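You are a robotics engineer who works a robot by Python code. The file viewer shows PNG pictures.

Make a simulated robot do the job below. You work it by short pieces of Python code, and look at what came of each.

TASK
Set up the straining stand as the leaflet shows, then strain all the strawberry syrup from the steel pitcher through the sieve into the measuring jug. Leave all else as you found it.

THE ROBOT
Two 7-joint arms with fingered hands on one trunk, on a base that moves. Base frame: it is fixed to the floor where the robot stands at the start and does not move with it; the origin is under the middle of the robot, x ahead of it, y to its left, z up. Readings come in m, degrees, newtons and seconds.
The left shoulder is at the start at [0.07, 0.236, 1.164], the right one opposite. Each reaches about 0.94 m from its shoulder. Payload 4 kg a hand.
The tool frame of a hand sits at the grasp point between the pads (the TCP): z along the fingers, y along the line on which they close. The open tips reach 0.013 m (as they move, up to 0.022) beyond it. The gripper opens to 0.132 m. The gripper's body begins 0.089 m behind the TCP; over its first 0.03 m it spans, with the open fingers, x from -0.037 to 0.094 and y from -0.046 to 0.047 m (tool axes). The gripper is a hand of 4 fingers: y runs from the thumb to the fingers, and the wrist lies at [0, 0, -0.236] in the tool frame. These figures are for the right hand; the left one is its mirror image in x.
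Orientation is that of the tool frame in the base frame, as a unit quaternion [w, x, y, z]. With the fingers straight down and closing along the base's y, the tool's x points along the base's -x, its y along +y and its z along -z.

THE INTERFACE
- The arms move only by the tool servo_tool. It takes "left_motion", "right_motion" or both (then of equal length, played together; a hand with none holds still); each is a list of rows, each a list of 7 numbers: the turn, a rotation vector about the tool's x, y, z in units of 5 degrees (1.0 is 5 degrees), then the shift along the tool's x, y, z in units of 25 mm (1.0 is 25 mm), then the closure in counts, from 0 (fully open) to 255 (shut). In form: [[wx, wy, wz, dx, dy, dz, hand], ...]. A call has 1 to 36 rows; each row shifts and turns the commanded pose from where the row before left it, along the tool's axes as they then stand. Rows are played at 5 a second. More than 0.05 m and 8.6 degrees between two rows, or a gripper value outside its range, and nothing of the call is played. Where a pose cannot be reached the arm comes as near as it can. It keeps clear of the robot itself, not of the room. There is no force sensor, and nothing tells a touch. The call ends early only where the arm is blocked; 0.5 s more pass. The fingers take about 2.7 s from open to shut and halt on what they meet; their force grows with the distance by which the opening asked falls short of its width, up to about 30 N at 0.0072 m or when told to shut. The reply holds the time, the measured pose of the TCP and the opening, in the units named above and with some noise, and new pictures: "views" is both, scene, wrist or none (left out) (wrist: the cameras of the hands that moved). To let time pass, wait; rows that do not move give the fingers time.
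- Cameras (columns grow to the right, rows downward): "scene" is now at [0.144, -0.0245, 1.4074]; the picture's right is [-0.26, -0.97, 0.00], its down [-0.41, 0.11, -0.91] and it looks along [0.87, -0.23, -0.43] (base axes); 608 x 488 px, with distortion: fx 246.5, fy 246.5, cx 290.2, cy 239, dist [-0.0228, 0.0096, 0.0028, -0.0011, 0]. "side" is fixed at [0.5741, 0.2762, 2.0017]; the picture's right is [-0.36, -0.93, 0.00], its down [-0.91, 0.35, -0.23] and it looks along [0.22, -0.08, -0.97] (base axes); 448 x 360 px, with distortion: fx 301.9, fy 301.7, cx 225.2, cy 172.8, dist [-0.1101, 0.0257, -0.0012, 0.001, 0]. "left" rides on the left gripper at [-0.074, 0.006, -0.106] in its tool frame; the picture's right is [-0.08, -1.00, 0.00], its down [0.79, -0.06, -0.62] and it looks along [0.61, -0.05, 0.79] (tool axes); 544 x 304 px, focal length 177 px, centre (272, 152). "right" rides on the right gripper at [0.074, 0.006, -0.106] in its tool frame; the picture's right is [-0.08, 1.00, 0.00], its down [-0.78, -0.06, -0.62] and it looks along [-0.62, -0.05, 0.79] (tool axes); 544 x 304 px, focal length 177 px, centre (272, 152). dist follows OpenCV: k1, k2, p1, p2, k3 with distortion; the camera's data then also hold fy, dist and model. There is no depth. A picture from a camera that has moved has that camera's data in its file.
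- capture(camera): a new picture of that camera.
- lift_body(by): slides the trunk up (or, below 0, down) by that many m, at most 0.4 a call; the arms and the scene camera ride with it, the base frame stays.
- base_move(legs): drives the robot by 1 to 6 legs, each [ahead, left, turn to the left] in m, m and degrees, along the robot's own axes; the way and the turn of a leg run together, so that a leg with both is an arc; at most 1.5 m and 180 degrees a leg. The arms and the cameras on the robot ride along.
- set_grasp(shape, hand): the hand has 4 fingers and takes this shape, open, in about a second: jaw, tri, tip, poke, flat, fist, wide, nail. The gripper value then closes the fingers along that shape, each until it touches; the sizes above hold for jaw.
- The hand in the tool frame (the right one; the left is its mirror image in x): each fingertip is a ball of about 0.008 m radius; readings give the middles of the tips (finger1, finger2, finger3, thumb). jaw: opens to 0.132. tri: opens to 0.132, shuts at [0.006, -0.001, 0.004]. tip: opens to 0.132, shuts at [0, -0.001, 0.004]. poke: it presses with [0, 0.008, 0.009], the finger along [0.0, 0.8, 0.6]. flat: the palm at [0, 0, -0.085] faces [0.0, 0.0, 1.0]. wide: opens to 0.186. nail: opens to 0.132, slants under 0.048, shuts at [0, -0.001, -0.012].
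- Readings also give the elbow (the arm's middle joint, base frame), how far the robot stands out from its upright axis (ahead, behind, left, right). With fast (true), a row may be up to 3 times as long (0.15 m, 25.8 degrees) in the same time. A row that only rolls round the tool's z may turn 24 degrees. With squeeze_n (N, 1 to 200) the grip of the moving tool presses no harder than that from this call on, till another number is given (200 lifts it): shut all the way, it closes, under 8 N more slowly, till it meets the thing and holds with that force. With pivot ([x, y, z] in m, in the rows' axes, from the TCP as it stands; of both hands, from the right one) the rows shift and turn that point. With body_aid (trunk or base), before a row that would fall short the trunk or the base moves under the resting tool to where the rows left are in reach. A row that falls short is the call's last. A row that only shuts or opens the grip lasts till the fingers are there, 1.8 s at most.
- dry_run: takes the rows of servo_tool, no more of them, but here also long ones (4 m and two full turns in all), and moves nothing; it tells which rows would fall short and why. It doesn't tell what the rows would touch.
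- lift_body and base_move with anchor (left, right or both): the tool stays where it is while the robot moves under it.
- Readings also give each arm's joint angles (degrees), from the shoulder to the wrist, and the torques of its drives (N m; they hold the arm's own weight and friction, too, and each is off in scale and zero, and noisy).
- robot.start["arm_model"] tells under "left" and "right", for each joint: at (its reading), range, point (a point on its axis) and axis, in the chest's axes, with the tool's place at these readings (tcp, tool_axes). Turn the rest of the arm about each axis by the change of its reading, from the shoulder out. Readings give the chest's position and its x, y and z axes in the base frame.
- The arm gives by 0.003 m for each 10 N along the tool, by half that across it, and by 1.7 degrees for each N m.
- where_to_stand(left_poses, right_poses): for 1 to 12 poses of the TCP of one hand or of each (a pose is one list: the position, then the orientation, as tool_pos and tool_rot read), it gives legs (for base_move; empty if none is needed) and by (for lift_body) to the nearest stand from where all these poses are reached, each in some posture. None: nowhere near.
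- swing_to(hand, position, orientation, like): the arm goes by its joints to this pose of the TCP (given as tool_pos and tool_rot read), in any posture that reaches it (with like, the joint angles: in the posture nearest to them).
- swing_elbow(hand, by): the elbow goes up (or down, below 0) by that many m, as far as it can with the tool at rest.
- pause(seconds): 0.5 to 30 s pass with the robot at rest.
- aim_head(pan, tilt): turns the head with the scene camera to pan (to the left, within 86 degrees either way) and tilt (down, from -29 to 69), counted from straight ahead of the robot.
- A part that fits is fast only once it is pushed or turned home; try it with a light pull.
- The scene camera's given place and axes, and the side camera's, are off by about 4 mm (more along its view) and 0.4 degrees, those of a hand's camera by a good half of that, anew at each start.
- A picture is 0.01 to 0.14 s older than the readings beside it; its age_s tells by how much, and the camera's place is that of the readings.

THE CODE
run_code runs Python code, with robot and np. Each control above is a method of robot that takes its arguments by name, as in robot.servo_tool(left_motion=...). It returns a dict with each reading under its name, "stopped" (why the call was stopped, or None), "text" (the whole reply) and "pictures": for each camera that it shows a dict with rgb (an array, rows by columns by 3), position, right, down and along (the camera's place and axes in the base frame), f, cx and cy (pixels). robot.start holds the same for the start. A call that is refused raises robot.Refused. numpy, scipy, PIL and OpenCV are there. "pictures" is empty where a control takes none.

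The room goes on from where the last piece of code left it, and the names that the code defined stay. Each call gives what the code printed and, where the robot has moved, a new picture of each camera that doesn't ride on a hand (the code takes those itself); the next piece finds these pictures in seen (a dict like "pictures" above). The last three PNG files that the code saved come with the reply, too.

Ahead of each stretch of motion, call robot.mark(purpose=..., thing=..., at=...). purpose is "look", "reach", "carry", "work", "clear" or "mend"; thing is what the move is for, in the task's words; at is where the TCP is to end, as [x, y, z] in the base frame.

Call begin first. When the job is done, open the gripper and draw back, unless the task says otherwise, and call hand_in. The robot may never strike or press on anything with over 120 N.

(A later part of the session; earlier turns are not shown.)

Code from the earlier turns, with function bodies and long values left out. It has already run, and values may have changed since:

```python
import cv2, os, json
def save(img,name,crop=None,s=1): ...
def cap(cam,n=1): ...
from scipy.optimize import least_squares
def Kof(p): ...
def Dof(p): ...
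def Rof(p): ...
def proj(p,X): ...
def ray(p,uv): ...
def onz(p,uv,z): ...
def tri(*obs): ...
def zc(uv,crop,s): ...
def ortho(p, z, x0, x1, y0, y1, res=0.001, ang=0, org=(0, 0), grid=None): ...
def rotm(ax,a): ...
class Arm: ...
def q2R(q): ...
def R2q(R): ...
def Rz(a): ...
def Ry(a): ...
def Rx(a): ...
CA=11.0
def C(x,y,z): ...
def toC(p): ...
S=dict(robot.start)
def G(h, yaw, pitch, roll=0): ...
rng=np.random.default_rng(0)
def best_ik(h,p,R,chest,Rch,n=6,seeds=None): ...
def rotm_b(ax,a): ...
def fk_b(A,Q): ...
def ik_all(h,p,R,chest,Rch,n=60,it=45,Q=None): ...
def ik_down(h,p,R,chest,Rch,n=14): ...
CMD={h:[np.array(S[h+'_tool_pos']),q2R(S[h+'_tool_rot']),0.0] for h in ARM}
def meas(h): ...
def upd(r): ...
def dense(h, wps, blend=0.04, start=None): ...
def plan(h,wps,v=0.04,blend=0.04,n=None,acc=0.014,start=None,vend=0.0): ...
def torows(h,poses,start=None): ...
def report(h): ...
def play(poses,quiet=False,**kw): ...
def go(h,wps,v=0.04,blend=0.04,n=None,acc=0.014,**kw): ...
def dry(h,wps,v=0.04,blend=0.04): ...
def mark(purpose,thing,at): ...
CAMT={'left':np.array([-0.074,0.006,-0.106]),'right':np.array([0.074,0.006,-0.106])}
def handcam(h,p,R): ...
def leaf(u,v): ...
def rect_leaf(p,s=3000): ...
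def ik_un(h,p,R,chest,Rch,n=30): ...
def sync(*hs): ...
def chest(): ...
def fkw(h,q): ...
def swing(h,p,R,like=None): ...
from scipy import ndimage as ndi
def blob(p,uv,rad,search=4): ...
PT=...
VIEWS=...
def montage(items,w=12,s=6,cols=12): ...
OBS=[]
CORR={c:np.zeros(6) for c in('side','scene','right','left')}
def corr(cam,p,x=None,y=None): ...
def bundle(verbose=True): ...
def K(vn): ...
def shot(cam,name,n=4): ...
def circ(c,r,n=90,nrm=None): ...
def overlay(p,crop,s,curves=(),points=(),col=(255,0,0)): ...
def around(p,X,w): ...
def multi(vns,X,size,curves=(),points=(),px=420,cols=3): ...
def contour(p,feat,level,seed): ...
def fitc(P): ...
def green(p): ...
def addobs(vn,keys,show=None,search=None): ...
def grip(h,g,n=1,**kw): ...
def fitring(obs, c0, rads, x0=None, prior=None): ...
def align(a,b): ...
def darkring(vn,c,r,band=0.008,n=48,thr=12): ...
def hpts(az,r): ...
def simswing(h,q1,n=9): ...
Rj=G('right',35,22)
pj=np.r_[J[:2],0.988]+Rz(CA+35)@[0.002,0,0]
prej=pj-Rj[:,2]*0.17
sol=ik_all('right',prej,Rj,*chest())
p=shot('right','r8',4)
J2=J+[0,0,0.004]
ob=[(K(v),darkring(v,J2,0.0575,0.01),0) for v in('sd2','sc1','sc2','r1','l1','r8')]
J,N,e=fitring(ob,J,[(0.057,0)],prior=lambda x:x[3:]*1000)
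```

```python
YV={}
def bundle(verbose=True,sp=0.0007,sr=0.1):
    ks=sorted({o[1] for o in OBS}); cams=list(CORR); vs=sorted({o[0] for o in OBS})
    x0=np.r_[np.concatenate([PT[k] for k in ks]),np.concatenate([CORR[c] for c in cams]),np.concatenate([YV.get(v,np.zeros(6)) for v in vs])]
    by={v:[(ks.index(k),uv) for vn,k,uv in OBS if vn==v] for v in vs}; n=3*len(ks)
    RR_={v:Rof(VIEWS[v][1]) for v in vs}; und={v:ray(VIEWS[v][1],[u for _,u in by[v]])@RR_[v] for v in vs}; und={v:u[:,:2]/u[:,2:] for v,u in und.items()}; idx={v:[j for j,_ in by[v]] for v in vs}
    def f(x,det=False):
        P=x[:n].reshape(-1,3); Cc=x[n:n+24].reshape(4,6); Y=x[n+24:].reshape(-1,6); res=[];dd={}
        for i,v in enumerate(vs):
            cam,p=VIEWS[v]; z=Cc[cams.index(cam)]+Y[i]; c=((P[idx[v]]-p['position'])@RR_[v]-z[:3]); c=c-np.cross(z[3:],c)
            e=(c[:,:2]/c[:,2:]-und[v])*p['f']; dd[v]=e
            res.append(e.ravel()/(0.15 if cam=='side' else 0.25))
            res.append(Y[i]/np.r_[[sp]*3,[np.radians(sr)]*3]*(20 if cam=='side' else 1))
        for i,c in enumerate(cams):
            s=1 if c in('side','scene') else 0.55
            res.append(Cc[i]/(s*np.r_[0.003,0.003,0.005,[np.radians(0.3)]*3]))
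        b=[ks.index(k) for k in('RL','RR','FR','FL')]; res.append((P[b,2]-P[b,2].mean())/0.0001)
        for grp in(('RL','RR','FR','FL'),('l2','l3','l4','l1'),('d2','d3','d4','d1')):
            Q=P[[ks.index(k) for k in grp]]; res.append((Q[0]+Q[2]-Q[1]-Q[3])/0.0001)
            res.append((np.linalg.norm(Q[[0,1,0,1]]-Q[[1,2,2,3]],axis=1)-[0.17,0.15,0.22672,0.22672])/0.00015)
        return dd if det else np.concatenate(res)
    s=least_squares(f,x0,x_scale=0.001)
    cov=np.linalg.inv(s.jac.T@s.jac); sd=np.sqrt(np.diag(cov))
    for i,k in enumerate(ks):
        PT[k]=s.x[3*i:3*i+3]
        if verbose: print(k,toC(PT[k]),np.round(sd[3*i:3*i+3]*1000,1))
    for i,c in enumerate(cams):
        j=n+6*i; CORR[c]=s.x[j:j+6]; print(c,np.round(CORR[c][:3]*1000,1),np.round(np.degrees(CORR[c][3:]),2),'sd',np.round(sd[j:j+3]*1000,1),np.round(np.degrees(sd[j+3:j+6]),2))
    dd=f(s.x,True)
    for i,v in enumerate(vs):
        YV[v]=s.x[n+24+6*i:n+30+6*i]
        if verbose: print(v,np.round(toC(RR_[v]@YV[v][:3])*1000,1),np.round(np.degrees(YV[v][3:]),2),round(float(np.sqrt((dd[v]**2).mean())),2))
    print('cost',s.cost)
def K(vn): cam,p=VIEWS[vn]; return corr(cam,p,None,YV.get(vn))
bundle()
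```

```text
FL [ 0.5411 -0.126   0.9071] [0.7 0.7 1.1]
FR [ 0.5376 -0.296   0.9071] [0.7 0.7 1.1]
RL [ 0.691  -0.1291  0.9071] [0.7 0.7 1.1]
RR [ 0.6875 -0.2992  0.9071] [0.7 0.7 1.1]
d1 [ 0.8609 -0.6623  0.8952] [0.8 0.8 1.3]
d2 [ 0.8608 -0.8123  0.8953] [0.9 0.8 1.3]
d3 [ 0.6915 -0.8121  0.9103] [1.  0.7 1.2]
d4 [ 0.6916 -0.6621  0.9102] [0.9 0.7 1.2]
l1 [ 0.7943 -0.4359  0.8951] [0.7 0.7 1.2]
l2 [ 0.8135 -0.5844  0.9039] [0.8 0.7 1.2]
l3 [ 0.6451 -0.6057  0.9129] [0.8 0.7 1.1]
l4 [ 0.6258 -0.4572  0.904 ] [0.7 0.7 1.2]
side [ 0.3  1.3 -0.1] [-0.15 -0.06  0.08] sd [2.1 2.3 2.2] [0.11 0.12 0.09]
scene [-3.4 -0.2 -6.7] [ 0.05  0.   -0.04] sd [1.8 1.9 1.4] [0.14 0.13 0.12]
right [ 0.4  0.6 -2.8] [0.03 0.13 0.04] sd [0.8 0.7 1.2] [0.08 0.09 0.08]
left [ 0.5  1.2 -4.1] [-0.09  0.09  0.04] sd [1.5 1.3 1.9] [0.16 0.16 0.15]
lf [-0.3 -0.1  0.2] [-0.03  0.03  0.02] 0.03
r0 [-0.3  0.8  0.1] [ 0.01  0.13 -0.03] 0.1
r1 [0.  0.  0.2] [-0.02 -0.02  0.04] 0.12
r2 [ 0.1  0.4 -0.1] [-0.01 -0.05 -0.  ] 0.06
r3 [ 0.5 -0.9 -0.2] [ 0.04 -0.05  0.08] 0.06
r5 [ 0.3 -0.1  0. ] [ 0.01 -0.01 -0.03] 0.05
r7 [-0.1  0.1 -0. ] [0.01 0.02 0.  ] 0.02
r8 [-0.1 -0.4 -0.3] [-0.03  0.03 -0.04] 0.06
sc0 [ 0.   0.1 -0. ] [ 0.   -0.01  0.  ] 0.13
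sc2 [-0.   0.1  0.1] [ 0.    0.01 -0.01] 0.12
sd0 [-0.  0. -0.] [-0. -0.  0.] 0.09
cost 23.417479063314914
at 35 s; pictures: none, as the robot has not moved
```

```python
ob=[(K(v),darkring(v,J,0.057,0.01),0) for v in('sd2','sc1','sc2','r1','l1','r8')]
J,N,e=fitring(ob,J,[(0.057,0)],prior=lambda x:x[3:]*1000); print(toC(J),e)
BC=np.mean([PT[k] for k in('RL','RR','FR','FL')],0)
Rj=G('right',35,20); pj=np.r_[J[:2],0.992]+Rz(CA+35)@[0.0,0,0]+Rj[:,1]*0.001
r=go('right',[(pj-Rj[:,2]*0.08,Rj),(pj,Rj)],v=0.03,acc=0.008)
p=shot('right','r9',2); a=overlay(p,(0,0,544,304),2,[circ(J,0.057,40)])
r=grip('right',255,1,squeeze_n=15)
p=shot('right','r10',2); save(np.vstack([a,overlay(p,(0,0,544,304),2,[circ(J,0.057,40)])]),'a.png')
```

```text
[ 0.9813 -0.1761  1.0274] 0.5115097845373562
right C pos [ 0.982  -0.1773  0.9908] err mm [ 0.2 -0.4 -1.2] rot err [0.  0.1 0.2] open 0.1317 q [38.7, 11.5, -15.6, 50.7, -26.3, -9.5, 106.1] t 37.7
open 0.1048 [[0.023, 0.061, 0.0057], [0.0003, 0.0591, 0.0054], [-0.0225, 0.0566, 0.0043], [-0.0003, -0.0625, 0.0042]] t 39.4
at 39 s; pictures: scene, side, a.png
```

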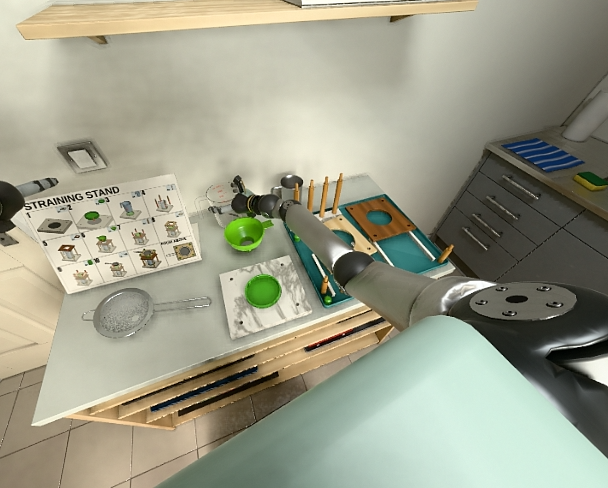

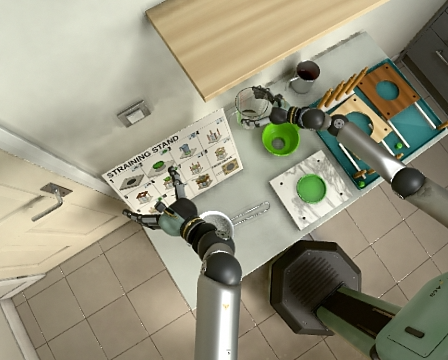

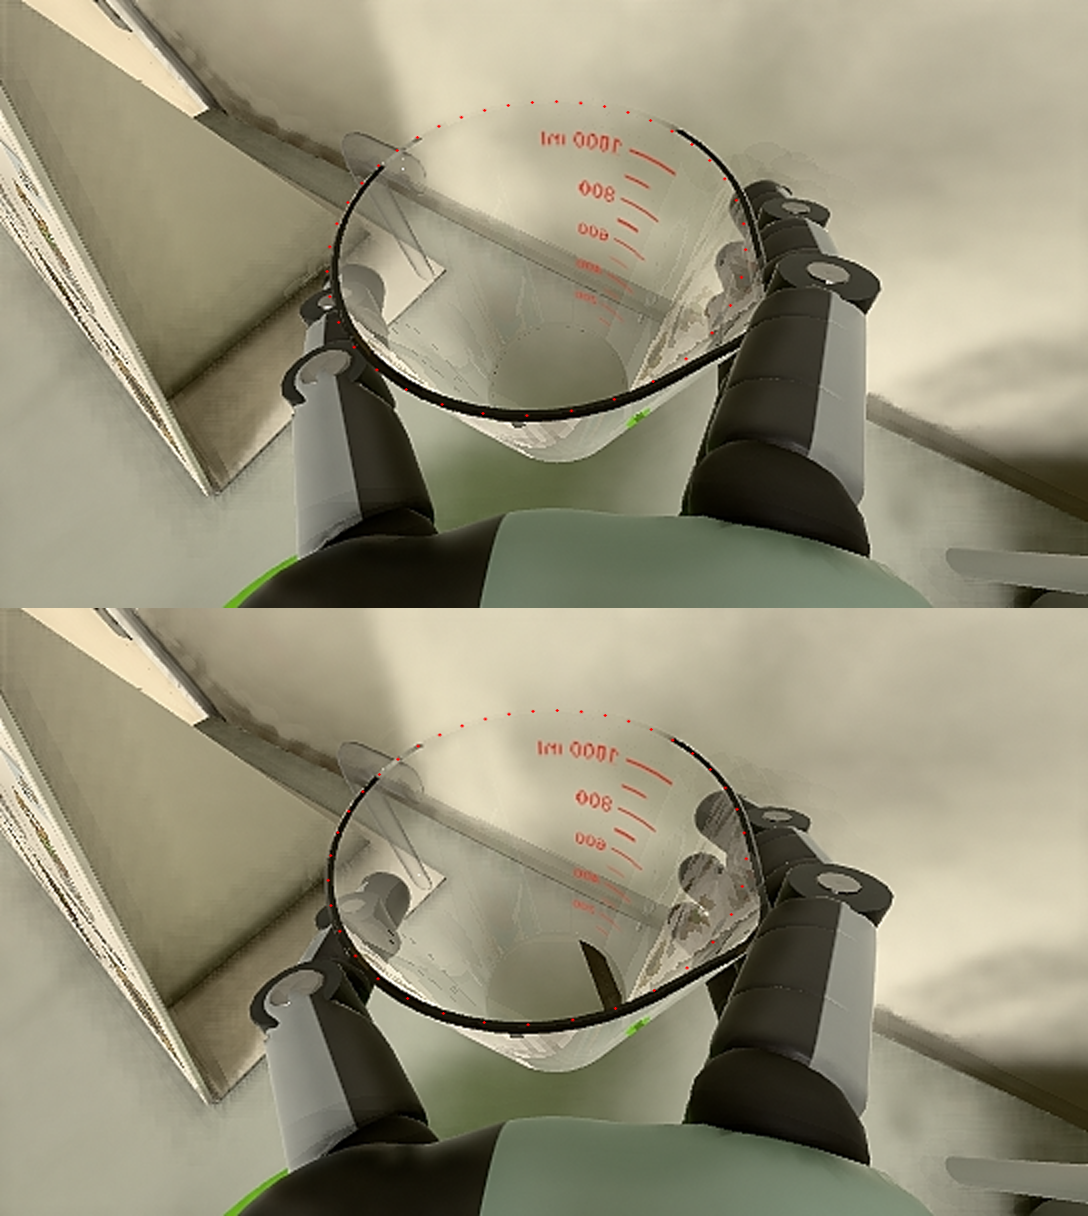

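```python
pt,Rt=meas('right'); Jt=CMD['right'][1].T@(J-CMD['right'][0])
Rj2=G('right',39,20); tg=np.r_[BC[:2],J[2]+0.024+0.025]-Rj2@Jt
mark('carry','measuring jug',tg-[0,0,0.025])
r=go('right',[(pj+C(-0.005,-0.01,0.115),Rj),(tg+C(0.02,0,0.065),Rj2),(tg,Rj2)],v=0.03,blend=0.05,acc=0.008)
print(S['right_fingertips'])
p=shot('right','r11',4); Jp=tg+Rj2@Jt
save(overlay(p,(0,0,544,304),2.4,[circ(Jp,0.057,40),circ(BC+[0,0,0.011],0.054,40)]),'a.png')
shot('side','t1',4); shot('scene','t2',4)
save(multi(['t1','t2'],BC+[0,0,0.07],0.13,[circ(Jp,0.057,30),circ(Jp-[0,0,0.146],0.046,30)],px=600),'b.png')
```

```text
right C pos [ 0.6157 -0.2146  1.0416] err mm [ 0.7 -1.3  0.6] rot err [0.  0.2 0. ] open 0.1028 q [-24.5, 20.5, -0.2, 131.9, -29.8, -26.2, 115.6] t 44.3
[[0.0234, 0.0602, 0.0059], [0.0003, 0.0591, 0.0054], [-0.0225, 0.0566, 0.0043], [0.0003, -0.0614, 0.0041]]
at 44 s; pictures: scene, side, a.png, b.png
```

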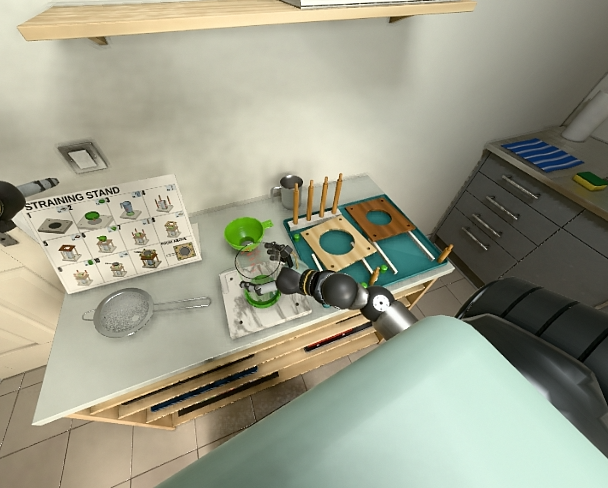

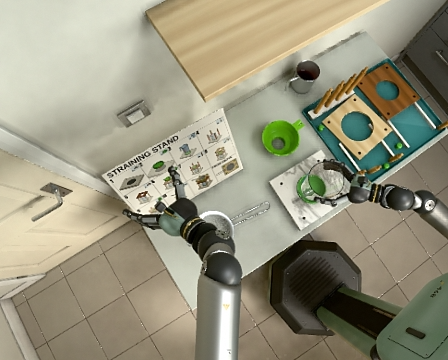

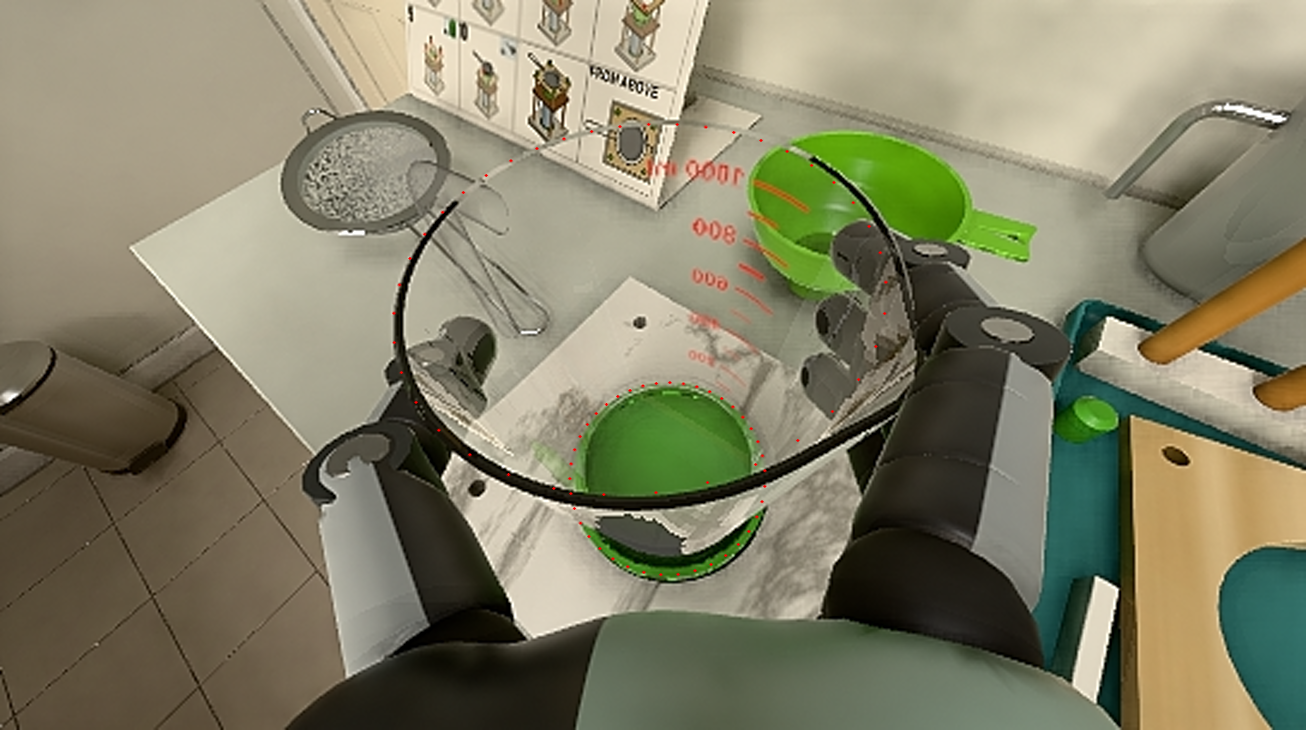

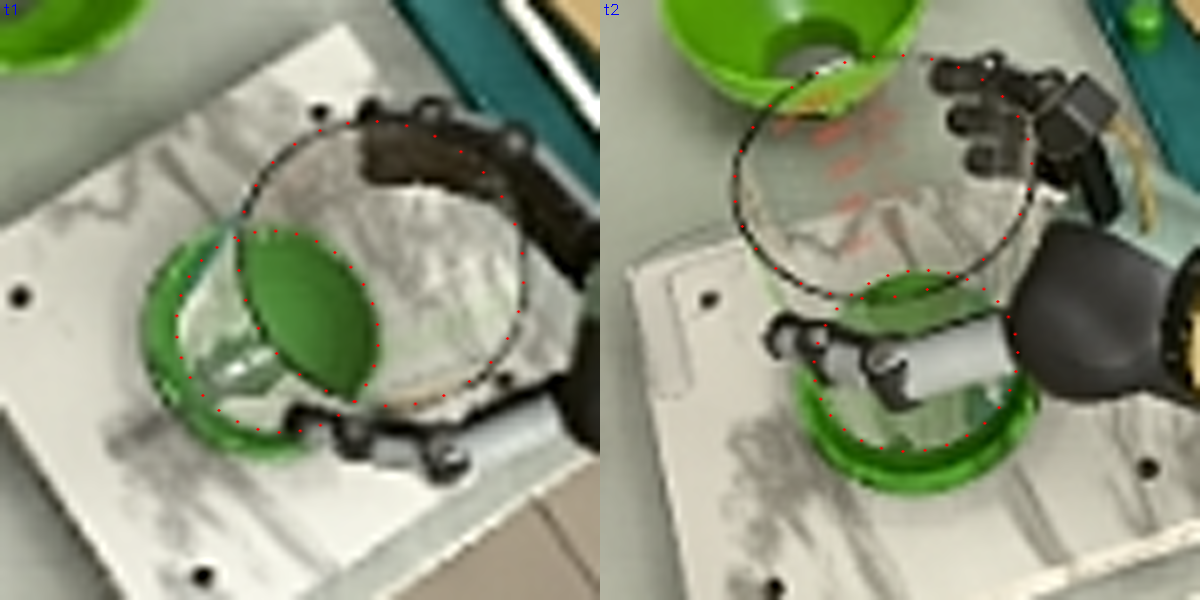

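```python
addobs('r11',['RL','FL','l1'])
T0=np.array(S['right_joint torques'])
r=go('right',[(tg-[0,0,0.026],Rj2)],v=0.01,acc=0.004)
print(T0,S['right_joint torques'],S['right_fingertips'])
p=shot('right','r12',4); Jp=CMD['right'][0]+Rj2@Jt
save(overlay(p,(0,0,544,304),2.4,[circ(Jp,0.057,40),circ(BC+[0,0,0.011],0.054,40)]),'a.png')
shot('side','t1',4); shot('scene','t2',4)
save(multi(['t1','t2'],BC+[0,0,0.07],0.13,[circ(Jp,0.057,30)],px=600),'b.png')
d=np.abs(VIEWS['r12'][1]['rgb'].astype(int)-VIEWS['r11'][1]['rgb']).sum(2); print(toC(Jp))
```

```text
r11 RL [1.1  0.61] 0.87
r11 FL [0.84 0.6 ] 0.96
r11 l1 [ 1.75 -0.09] 0.93
right C pos [ 0.615  -0.2119  1.0172] err mm [0.  1.4 2.2] rot err [-0. -0. -0.] open 0.1028 q [-25.3, 19.1, -1.2, 128.2, -27.9, -23.1, 111.2] t 45.6
[2.88 3.09 2.77 9.67 1.2  1.05 0.09] [1.46, 2.54, 1.86, 7.15, 0.68, -0.07, 0.1] [[0.0234, 0.0602, 0.0059], [0.0003, 0.0591, 0.0054], [-0.0225, 0.0566, 0.0043], [0.0003, -0.0614, 0.0041]]
[ 0.6143 -0.2126  1.0504]
at 46 s; pictures: scene, side, a.png, b.png
```

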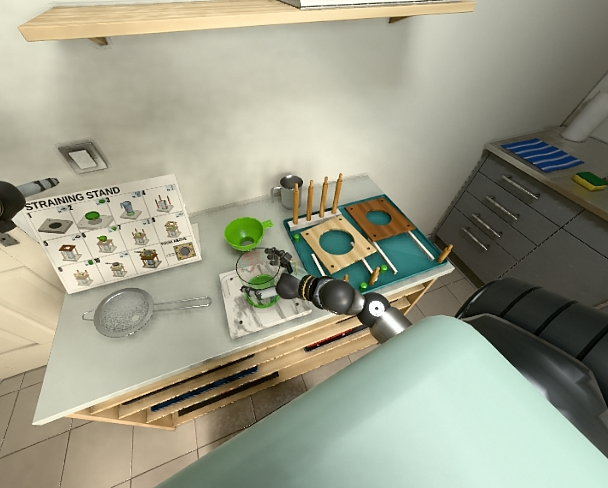

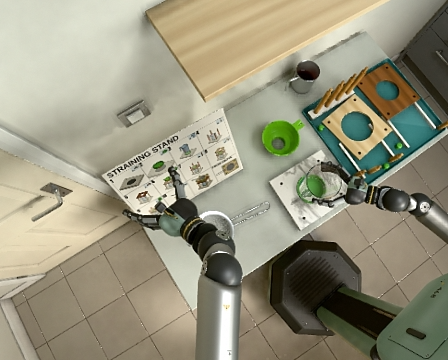

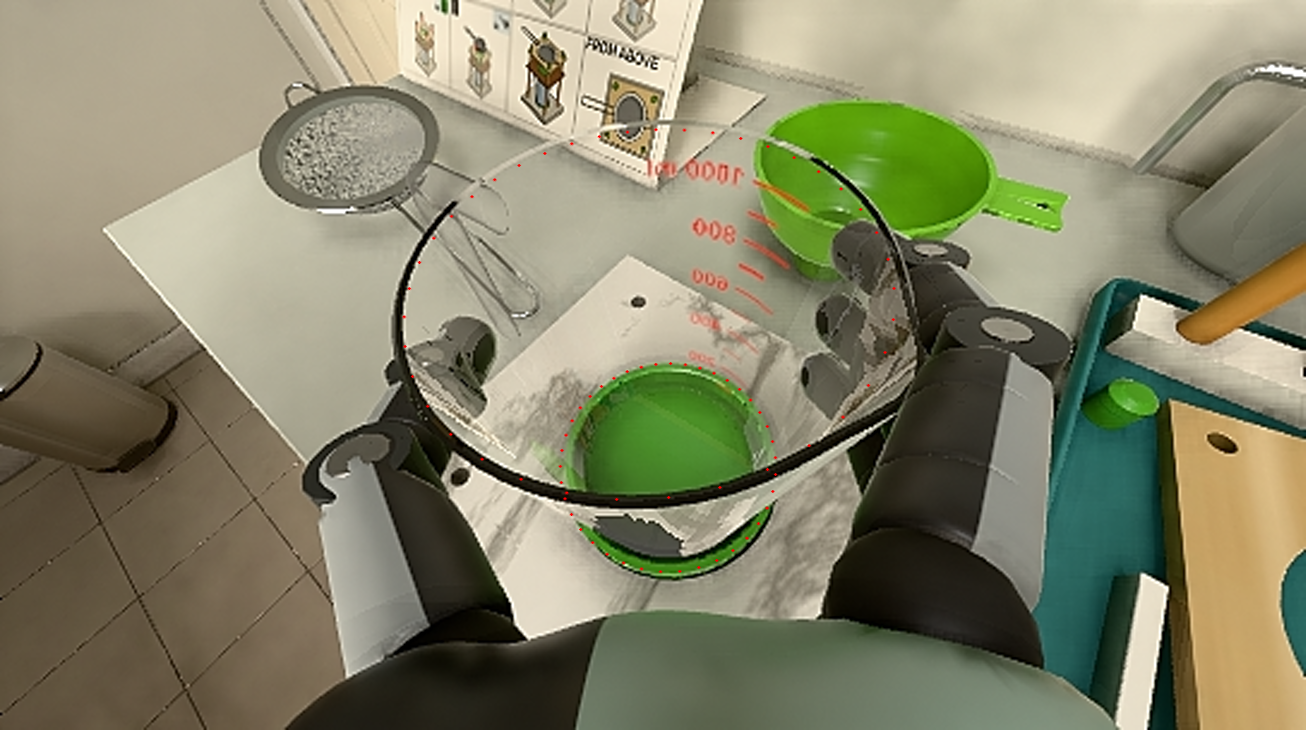

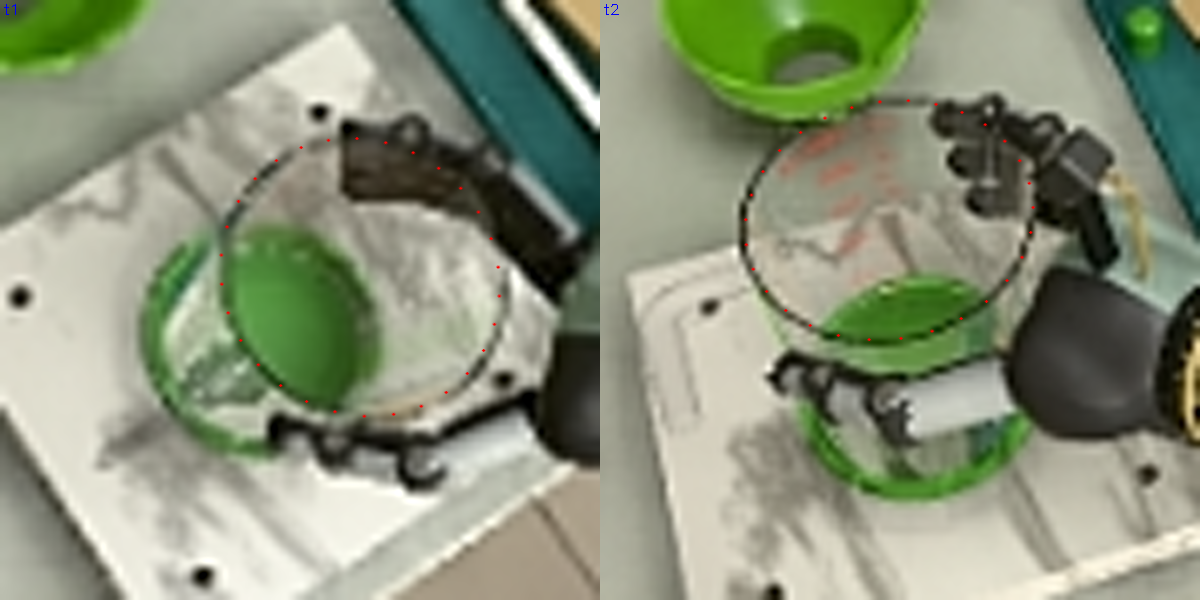

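```python
pc,Rc,_=CMD['right']; back=pc-Rc[:,2]*0.10+[0,0,0.04]
mark('clear','measuring jug',back)
r=grip('right',0,1)
r=go('right',[(pc-Rc[:,2]*0.05+[0,0,0.01],Rc),(back,Rc)],v=0.03)
p=shot('right','r13',4); shot('side','sd3',6); shot('scene','sc4',6)
save(overlay(p,(0,0,544,304),2.4,[circ(Jp+[0,0,0.002],0.057,40)]),'a.png')
tp={'p1':(0.857,-0.416,1.055),'p4':(0.857,-0.581,1.055),'p4up':(0.857,-0.581,1.11),'RL':(0.691,-0.129,1.06),'RLhi':(0.691,-0.129,1.2),'FL':(0.541,-0.126,1.06),'FLhi':(0.541,-0.126,1.2),'FR':(0.538,-0.296,1.06),'FRhi':(0.538,-0.296,1.2),'RR':(0.687,-0.299,1.06),'RRhi':(0.687,-0.299,1.2)}
for n,p_ in tp.items():
    o=[x for x in ik_all('right',C(*p_),G('right',-90,90),*chest(),n=60) if x[1][2]<45 and x[1][1]<100]
    print(n,' | '.join('%d %s'%(x[0],x[1].tolist()) for x in o[:3]))
```

```text
open 0.131 [[0.0226, 0.0737, 0.0047], [0.0002, 0.0735, 0.0047], [-0.0227, 0.0742, 0.0054], [0.0005, -0.0747, 0.0037]] t 47.2
right C pos [ 0.5519 -0.2663  1.0774] err mm [ 10.    6.2 -11.8] rot err [0.1 0.2 0.1] open 0.131 q [-38.7, 18.3, 16.9, 143.9, -40.9, -19.7, 122.5] t 49.0
p1 10 [97, 19, -131, 31, -74, 36, -67] | 3 [63, 10, 28, 38, -67, -112, -128] | 3 [58, 12, -14, 46, 55, -112, 132]
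p4 20 [70, 20, 3, 22, 52, -95, 116] | 13 [72, 30, 9, 15, -55, -90, -148]
p4up 15 [77, 21, -4, 18, 59, -100, 109] | 12 [78, 30, 12, 14, -60, -97, -144]
RL 16 [105, 11, -117, 83, -68, 18, -11]
RLhi 15 [124, 9, -121, 84, -69, 36, -10]
FL 19 [109, 15, -114, 115, -65, 9, 16]
FLhi 18 [129, 16, -110, 116, -66, 30, 17]
FR 12 [110, 45, -116, 130, -72, 3, 1]
FRhi 9 [134, 45, -116, 132, -75, 27, 1]
RR 13 [107, 37, -117, 98, -71, 11, -23]
RRhi 9 [128, 34, -124, 98, -75, 29, -23]
at 49 s; pictures: scene, side, a.png
```

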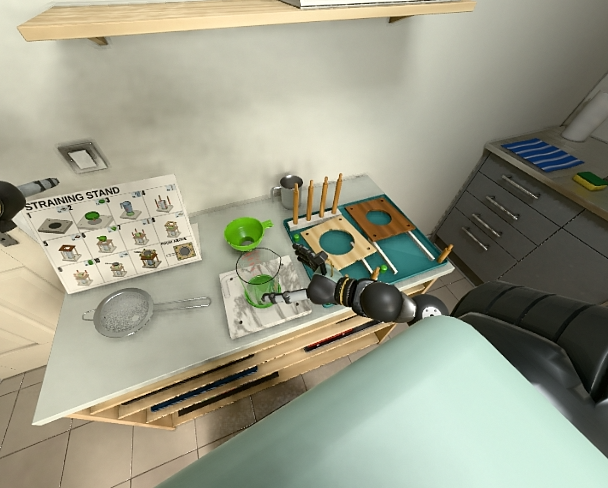

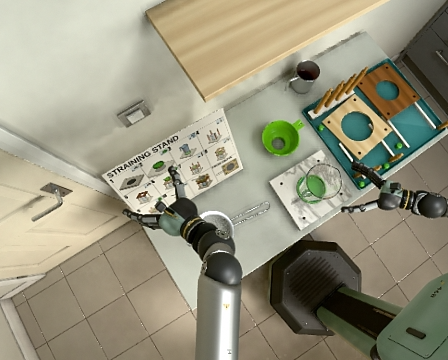

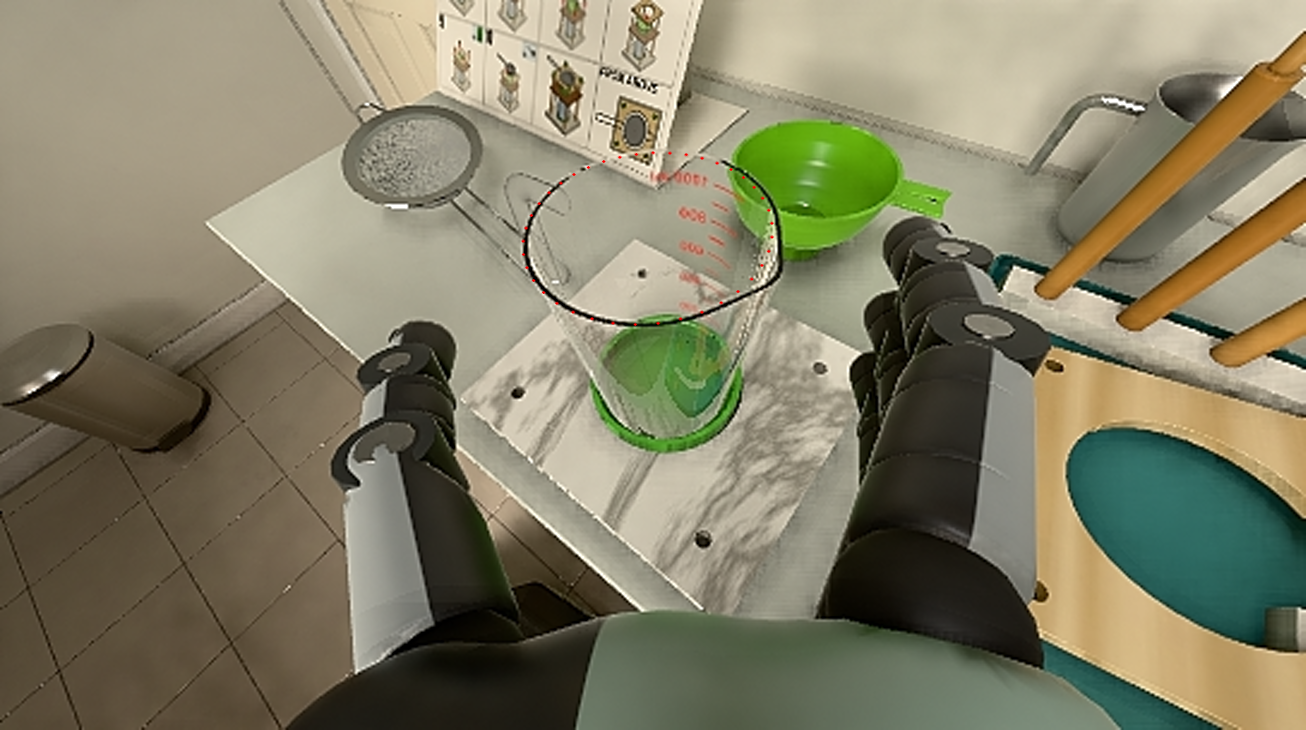

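```python
addobs('r13',['RL','FL','FR','RR','l1']); bundle(False); BC=np.mean([PT[k] for k in('RL','RR','FR','FL')],0); print(toC(BC))
sync('right')
def ik_E(h,p,R,n=16):
    Q=np.radians(np.c_[rng.uniform(60,130,n),rng.uniform(0,70,n),rng.uniform(-135,-85,n),rng.uniform(40,120,n),rng.uniform(-75,-30,n),rng.uniform(-40,40,n),rng.uniform(-160,160,n)])
    o=[x for x in ik_all(h,p,R,*chest(),Q=Q,it=35) if x[1][2]<-60 and x[1][1]<100]
    return o[0] if o else None
for pitch in(100,108):
  print('pitch',pitch,'yaws 90 135 180 -135 -90 -45 0 45')
  for n,p_ in tp.items():
    row=[ik_E('right',C(*p_),G('right',y,pitch)) for y in(90,135,180,-135,-90,-45,0,45)]
    print('%6s'%n,' '.join('%3d'%b[0] if b else '  -' for b in row),row[1][1].tolist() if row[1] else '')
def post(c,zt,zs,zb,r=0.008,rp=0.005): return [circ([c[0],c[1],zt],rp,12),circ([c[0],c[1],zs],r,16),circ([c[0],c[1],zb],r,16)]
LP=[C(0.857,-0.414-0.055*i,1.09) for i in range(4)]
cv=sum([post(c,1.089,1.069,0.903) for c in LP],[])
save(overlay(K('r13'),(415,0,544,170),6,cv),'a.png'); save(multi(['sc0','r0','r1','sd0','sc2','r2'],C(0.857,-0.5,1.0),0.15,cv),'b.png')
```

```text
r13 RL [0.96 0.23] 0.82
r13 FL [ 1.22 -0.06] 0.96
r13 FR [2.2 0.3] 0.97
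r13 RR [ 1.52 -0.26] 0.72
r13 l1 [ 1.51 -0.27] 0.91
side [0.9 0.8 0.4] [-0.16 -0.07  0.01] sd [2.1 2.2 2.2] [0.11 0.12 0.08]
scene [-2.6 -0.5 -5.8] [ 0.05 -0.04 -0.07] sd [1.7 1.9 1.4] [0.14 0.13 0.11]
right [-0.7  0.8 -2.3] [0.06 0.19 0.03] sd [0.5 0.5 1.1] [0.08 0.07 0.07]
left [ 0.7  1.  -4.1] [-0.08  0.09  0.03] sd [1.5 1.3 1.9] [0.16 0.16 0.15]
cost 29.60171906669809
[ 0.6148 -0.2132  0.907 ]
pitch 100 yaws 90 135 180 -135 -90 -45 0 45
    p1   6   9  13  14  15   -   -   - [97, 28, -114, 50, -75, 8, 76]
    p4   -   9  12  16   -   -   -   - [94, 37, -112, 34, -75, 10, 52]
  p4up   -   5   9  11   -   -   -   - [101, 36, -118, 35, -79, 14, 53]
    RL   4  11  16  19  20  18  16  15 [106, 7, -117, 85, -73, 10, 129]
  RLhi   4  11  15  17  18  16  16   8 [125, 5, -121, 86, -73, 29, 128]
    FL  13  13  17  19  21  21  19  19 [111, 6, -114, 115, -71, 6, 158]
  FLhi  11  13  17  19  20  20  19  19 [131, 9, -110, 116, -71, 27, 156]
    FR   1  10   6   7  12  13  13  13 [114, 35, -121, 134, -73, -3, 147]
  FRhi   1   8   4   5   9   9   9  10 [137, 37, -117, 136, -75, 22, 145]
    RR   6  10  13  15  16  14  13  15 [108, 33, -119, 103, -74, 2, 120]
  RRhi   5   8  10  11  11  10  10   9 [130, 31, -124, 104, -76, 21, 119]
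pitch 108 yaws 90 135 180 -135 -90 -45 0 45
    p1   2   9  17  20  16   -   -   - [97, 31, -112, 61, -75, -4, 83]
    p4   -  11  18  17   -   -   -   - [93, 45, -105, 52, -73, -6, 61]
  p4up   -   8  14  13   -   -   -   - [102, 44, -111, 54, -76, -2, 62]
    RL   1   9  16  21  24  19  15   1 [107, 1, -120, 86, -75, 7, 134]
  RLhi   1   9  15  19  20  18   5   - [127, 0, -122, 88, -75, 25, 132]
    FL  12   8  16  15  21  22  19  19 [113, -2, -117, 114, -73, 6, 164]
  FLhi   9  12  16  13  19  21  19  19 [134, 2, -111, 116, -72, 26, 159]
    FR   5   8   -   2  12  14  12  13 [116, 25, -125, 136, -74, -6, 157]
  FRhi   1   5   -   -  10  10  10  11 [140, 30, -119, 139, -75, 19, 152]
    RR   4   9  13  19  18  14  12   8 [110, 29, -122, 106, -75, -3, 127]
  RRhi   3   8  10  13  13  10   5   1 [131, 27, -126, 108, -76, 15, 125]
at 49 s; pictures: a.png, b.png
```

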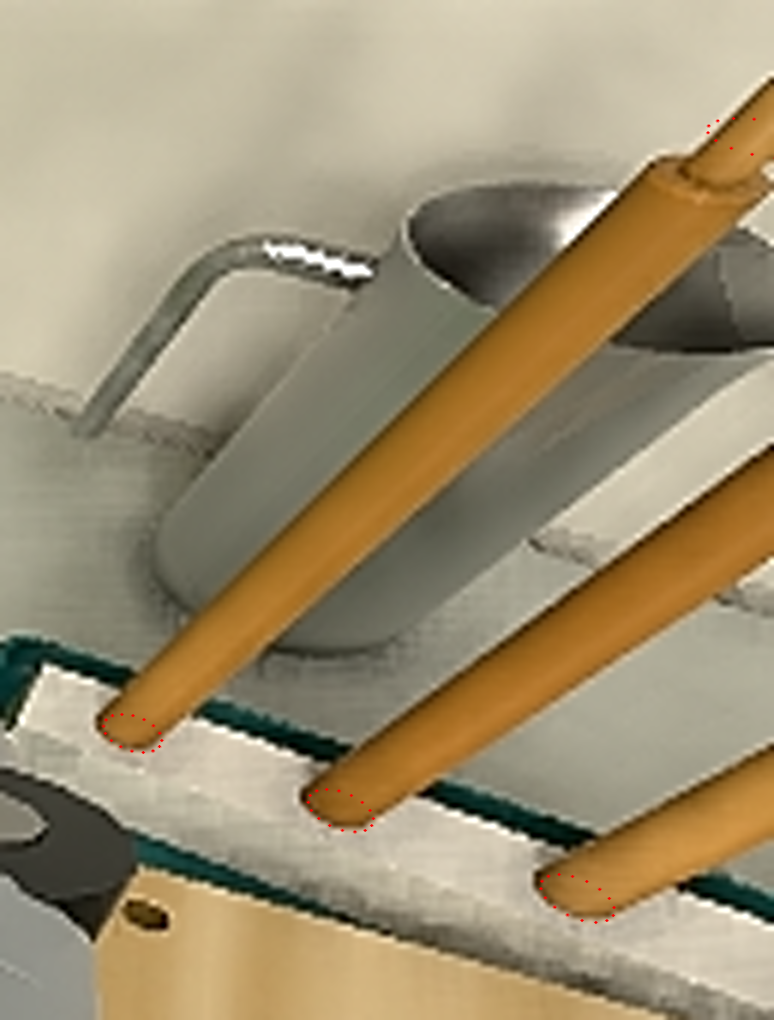

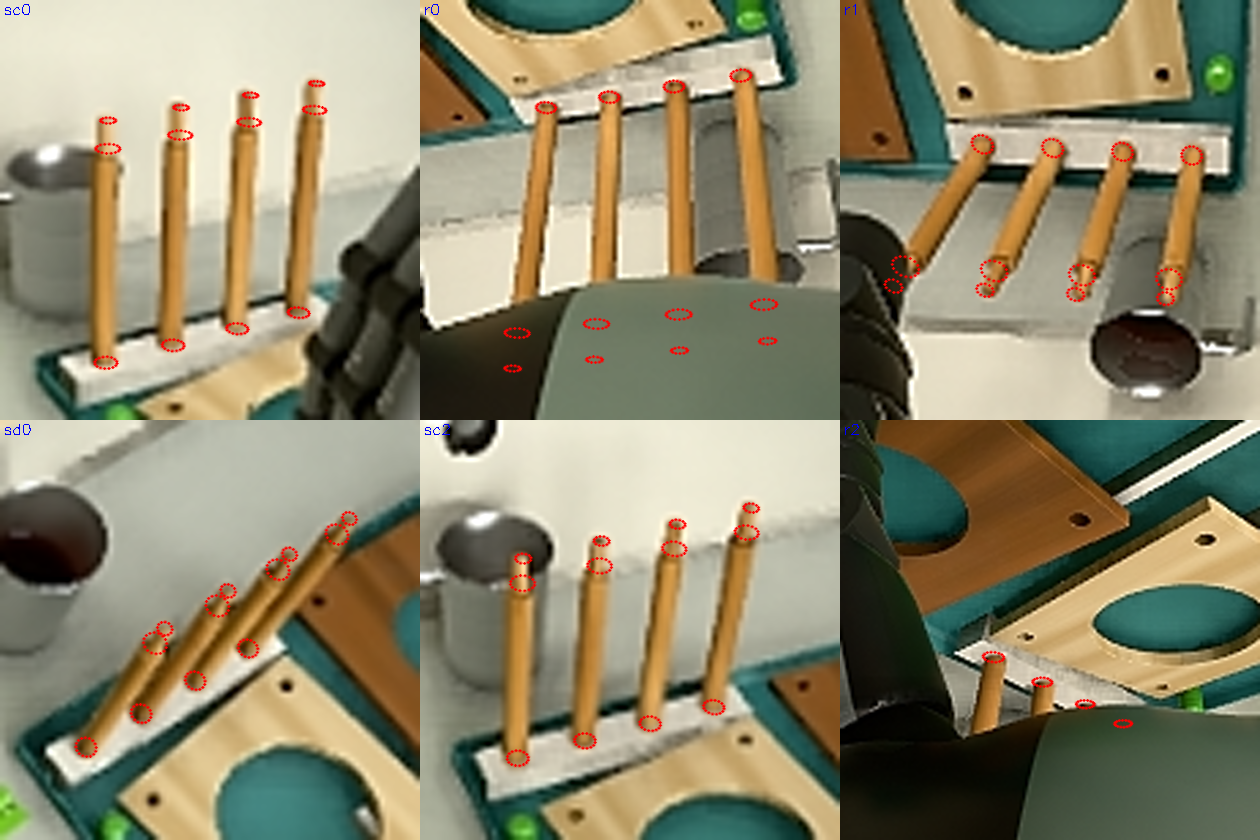

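```python
HANDPTS=np.array([[0.023,0.074,0.005],[-0.023,0.074,0.005],[0,-0.076,0.004],[0.074,0.006,-0.106],[-0.03,0,-0.11],[0,0,-0.236]])
def simswing(h,q1,n=11):
    q0=np.array(S[h+'_joint angles']); H=HANDPTS*([1,1,1] if h=='right' else [-1,1,1])
    for u in np.linspace(0,1,n):
        p,R,pts=fkw(h,q0+(np.array(q1)-q0)*u); W=toC(p+H@R.T).round(2); print('tcp',toC(p).round(2),'f3',W[1],'th',W[2],'cam',W[3],'wr',W[5],'el',toC(pts[3]).round(2))
Rg=G('right',-135,105); pre=C(0.857,-0.413,1.125)
b=ik_E('right',pre,Rg); print(b); simswing('right',b[1])
```

```text
(14, array([ 104,   41, -112,   60,  -70,   20,  -14]), array([ 0.52, -0.54,  1.44]))
tcp [ 0.55 -0.27  1.08] f3 [ 0.59 -0.32  1.05] th [ 0.51 -0.2   1.08] cam [ 0.5  -0.32  1.18] wr [ 0.38 -0.41  1.16] el [ 0.06 -0.52  1.11]
tcp [ 0.57 -0.18  1.08] f3 [ 0.63 -0.22  1.08] th [ 0.51 -0.13  1.07] cam [ 0.51 -0.24  1.18] wr [ 0.43 -0.36  1.14] el [ 0.13 -0.51  1.07]
tcp [ 0.57 -0.09  1.09] f3 [ 0.64 -0.12  1.1 ] th [ 0.51 -0.07  1.06] cam [ 0.51 -0.17  1.18] wr [ 0.48 -0.31  1.13] el [ 0.21 -0.51  1.06]
tcp [ 0.56 -0.03  1.08] f3 [ 0.63 -0.04  1.12] th [ 0.5  -0.03  1.03] cam [ 0.5  -0.12  1.16] wr [ 0.51 -0.26  1.13] el [ 0.29 -0.5   1.07]
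tcp [ 0.55 -0.    1.06] f3 [0.61 0.02 1.11] th [ 0.51 -0.02  1.  ] cam [ 0.49 -0.09  1.13] wr [ 0.55 -0.23  1.13] el [ 0.36 -0.5   1.09]
tcp [0.56 0.   1.03] f3 [0.6  0.04 1.08] th [ 0.54 -0.03  0.96] cam [ 0.5  -0.09  1.1 ] wr [ 0.59 -0.21  1.13] el [ 0.42 -0.5   1.13]
tcp [ 0.59 -0.03  0.99] f3 [0.61 0.02 1.05] th [ 0.6  -0.07  0.93] cam [ 0.54 -0.13  1.06] wr [ 0.63 -0.22  1.14] el [ 0.47 -0.5   1.18]
tcp [ 0.65 -0.1   0.98] f3 [ 0.65 -0.03  1.02] th [ 0.68 -0.15  0.92] cam [ 0.6  -0.19  1.05] wr [ 0.69 -0.25  1.15] el [ 0.51 -0.51  1.24]
tcp [ 0.73 -0.19  0.99] f3 [ 0.71 -0.12  1.02] th [ 0.77 -0.24  0.95] cam [ 0.67 -0.27  1.07] wr [ 0.74 -0.3   1.19] el [ 0.53 -0.51  1.31]
tcp [ 0.8  -0.3   1.04] f3 [ 0.77 -0.23  1.05] th [ 0.85 -0.35  1.02] cam [ 0.74 -0.37  1.12] wr [ 0.79 -0.37  1.26] el [ 0.53 -0.53  1.38]
tcp [ 0.85 -0.42  1.12] f3 [ 0.82 -0.35  1.12] th [ 0.91 -0.48  1.11] cam [ 0.78 -0.49  1.2 ] wr [ 0.81 -0.46  1.35] el [ 0.52 -0.54  1.44]
at 49 s; pictures: none, as the robot has not moved
```

```python
def gpath(h,keys,n=12):
    # keys: (C position, yaw, pitch[, grip]); yaw and pitch run linearly
    out=[]
    for a,b in zip(keys[:-1],keys[1:]):
        k=max(1,int(np.ceil(max(abs(b[1]-a[1]),abs(b[2]-a[2]))/25)))
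        for u in np.linspace(0,1,k+1)[1:]:
            g=None if len(b)<4 else (b[3] if len(a)<4 else a[3]+(b[3]-a[3])*u)
            out.append((C(*(np.array(a[0])*(1-u)+np.array(b[0])*u)),G(h,a[1]+(b[1]-a[1])*u,a[2]+(b[2]-a[2])*u),g))
    return out
def dry(h,wps,v=0.04,blend=0.04,start=None):
    ps=plan(h,wps,v,blend)
    if len(ps)>36: ps=plan(h,wps,v,blend,n=36)
    r=robot.dry_run(**{h+'_motion':torows(h,ps)}); print(len(ps),'rows:',r['text'].split('\n')[0]); return r['text'].startswith('every row')
p0=tuple(toC(CMD['right'][0]))
for keys in ([(p0,39,20),((0.62,-0.30,1.15),60,35),((0.72,-0.36,1.18),130,75),((0.857,-0.413,1.125),225,105)],
             [(p0,39,20),((0.62,-0.30,1.15),20,35),((0.72,-0.36,1.18),-50,75),((0.857,-0.413,1.125),-135,105)],
             [(p0,39,20),((0.65,-0.33,1.15),70,30),((0.72,-0.38,1.17),100,50),((0.80,-0.40,1.16),160,90),((0.857,-0.413,1.125),225,105)]):
    dry('right',gpath('right',keys))
```

```text
34 rows: every row is in reach
32 rows: right hand would fall short: row 1, 2, 3, 4, 5, 6, 7, 8, 9, 10, 11, 12, 13, 14, 15, 16, 17, 18, 19, 20, 21, 22, 23, 24, 25, 26, 27, 28, 29, 30, 31 (row 1: joint 4 at its end (1 is at the shoulder); short by 0.005 m and 1.0 degrees; another posture of the arm reaches the last pose; with body_aid the robot looks for a place from which the rows are in reach)
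34 rows: every row is in reach
at 49 s; pictures: scene, side
```

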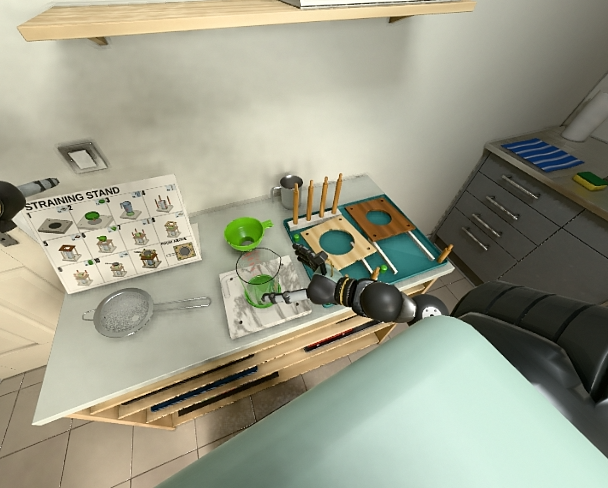

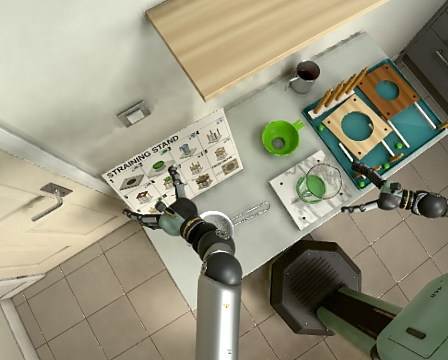

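```python
keys=[(p0,39,20,0),((0.62,-0.30,1.15),60,35,0),((0.73,-0.36,1.18),130,75,70),((0.857,-0.413,1.125),225,105,160)]
more=[((0.857,-0.413,1.052),225,105),((0.857,-0.413,1.16),225,105),((0.75,-0.2,1.16),245,105),((0.691,-0.129,1.16),255,105),((0.691,-0.129,1.056),255,105)]
ok=dry('right',gpath('right',keys+more))
if ok:
    mark('reach','first long post',C(0.857,-0.413,1.052))
    r=go('right',gpath('right',keys),v=0.042)
    print(S['right_fingertips'])
    p=shot('right','r14',4)
    cv=sum([post(c,1.089,1.064,0.903) for c in LP],[])
    save(overlay(p,(0,0,544,304),2.4,cv),'a.png')
```

```text
36 rows: every row is in reach
right C pos [ 0.8562 -0.4127  1.1259] err mm [-0.8  0.3  0.9] rot err [-0.  -0.2 -0.3] open 0.0494 q [112.0, 40.3, -125.9, 66.7, -60.3, 25.8, -5.9] t 56.4
[[0.0228, 0.0317, 0.0042], [-0.0004, 0.0327, 0.0055], [-0.023, 0.0333, 0.005], [-0.0001, -0.0343, 0.0029]]
at 56 s; pictures: scene, side, a.png
```

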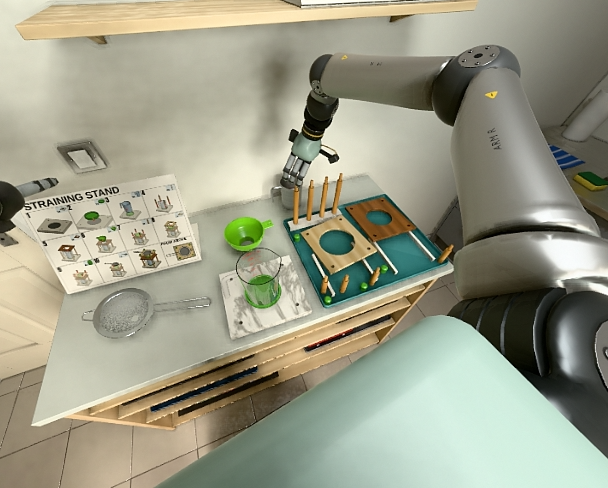

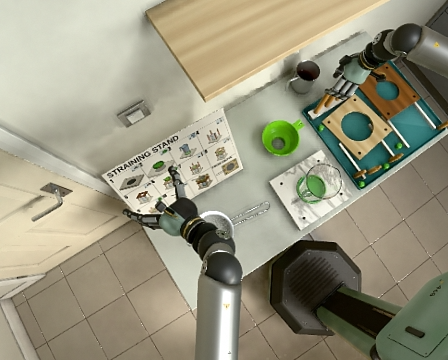

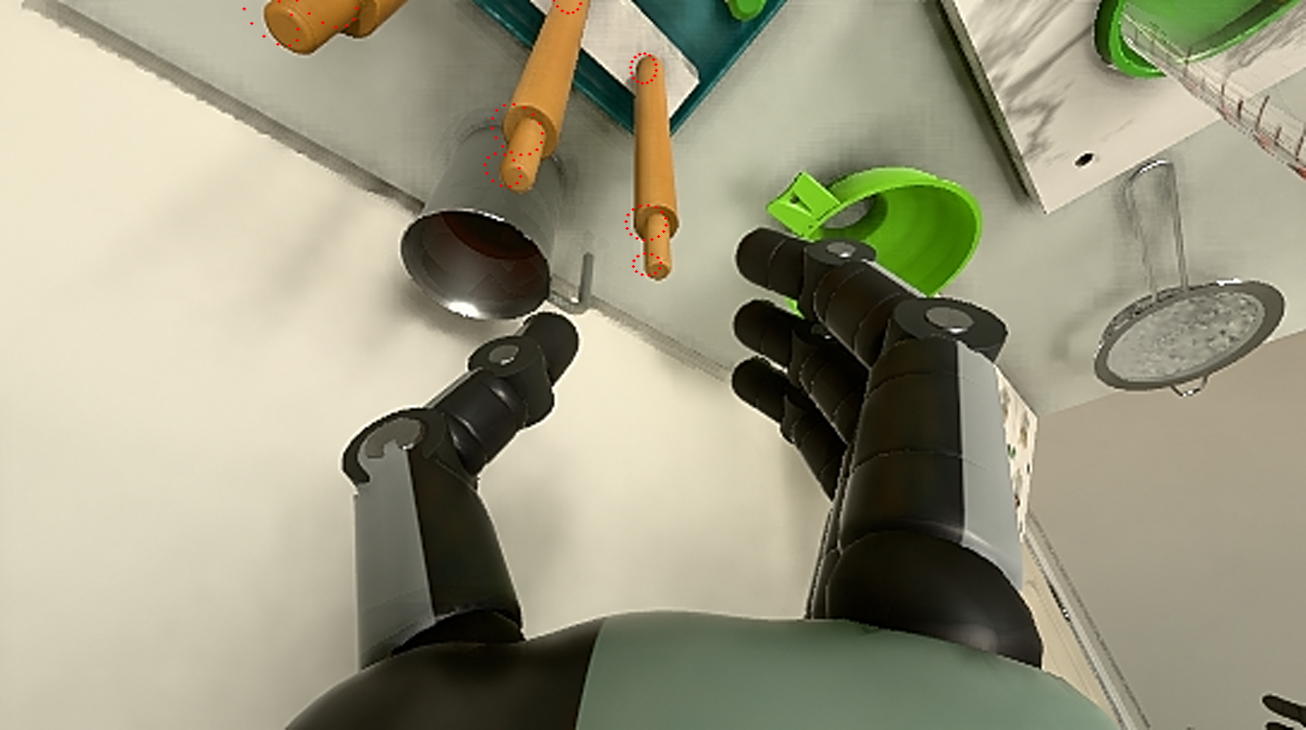

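```python
from scipy.optimize import minimize
def frame(ax): return align(np.array([0,0,1.]),ax)
def sil(p,cyls,crop,ss=6):
    x0,y0,x1,y1=crop; m=np.zeros(((y1-y0)*ss,(x1-x0)*ss),np.uint8)
    for a,b,ra,rb in cyls:
        N=frame(b-a); uv=(proj(p,np.r_[circ(a,ra,20,N),circ(b,rb,20,N)])-[x0,y0]+0.5)*ss-0.5
        cv2.fillConvexPoly(m,cv2.convexHull(np.round(uv*16).astype(np.int32)),255,cv2.LINE_AA,4)
    return ndi.gaussian_filter(cv2.resize(m,(x1-x0,y1-y0),interpolation=cv2.INTER_AREA).astype(float)/255,0.6)
def orange(p):
    a=p['rgb'].astype(float); return np.clip(((a[...,0]-a[...,2])/(a[...,0]+a[...,2]+20)-0.17)/0.2,0,1)
def longpost(top,bot,rb=0.008,rp=0.0048,lt=0.025,lb=0.0):
    ax=(top-bot)/np.linalg.norm(top-bot); c=[(bot,top,rb,rb),(top,top+ax*lt,rp,rp)]
    if lb: c.append((bot-ax*lb,bot,rp,rp))
    return c
def cylcurves(cyls,n=16): return [circ(q,r,n,frame(b-a)) for a,b,ra,rb in cyls for q,r in((a,ra),(b,rb))]
p=K('r14')
X,e=tri((p,zc((656,221),(0,0),2.4)),(K('r13'),zc((712,181),(415,0),6))); print('shoulder',toC(X),e)
X2,e=tri((p,zc((647,68),(0,0),2.4)),(K('r13'),zc((131,728),(415,0),6))); print('foot',toC(X2),e)
print('top',toC(onz(p,zc((658,269),(0,0),2.4),1.089)))
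print('post2',toC(onz(p,zc((530,130),(0,0),2.4),X[2])),toC(onz(p,zc((517,177),(0,0),2.4),X[2]+0.025)))
cy=longpost(X,X2)
save(np.hstack([overlay(p,(200,10,300,130),8,cylcurves(cy)),overlay(K('r13'),(484,0,544,120),8,cylcurves(cy))]),'a.png')
```

```text
shoulder [ 0.8537 -0.4118  1.0632] [array([-0.3, -0.8]), array([-0.2, -0.6])]
foot [ 0.8548 -0.4126  0.906 ] [array([0.1, 0.3]), array([0.1, 0.2])]
top [ 0.856  -0.4093  1.089 ]
post2 [ 0.8547 -0.4657  1.0632] [ 0.8568 -0.4647  1.0882]
at 56 s; pictures: a.png
```

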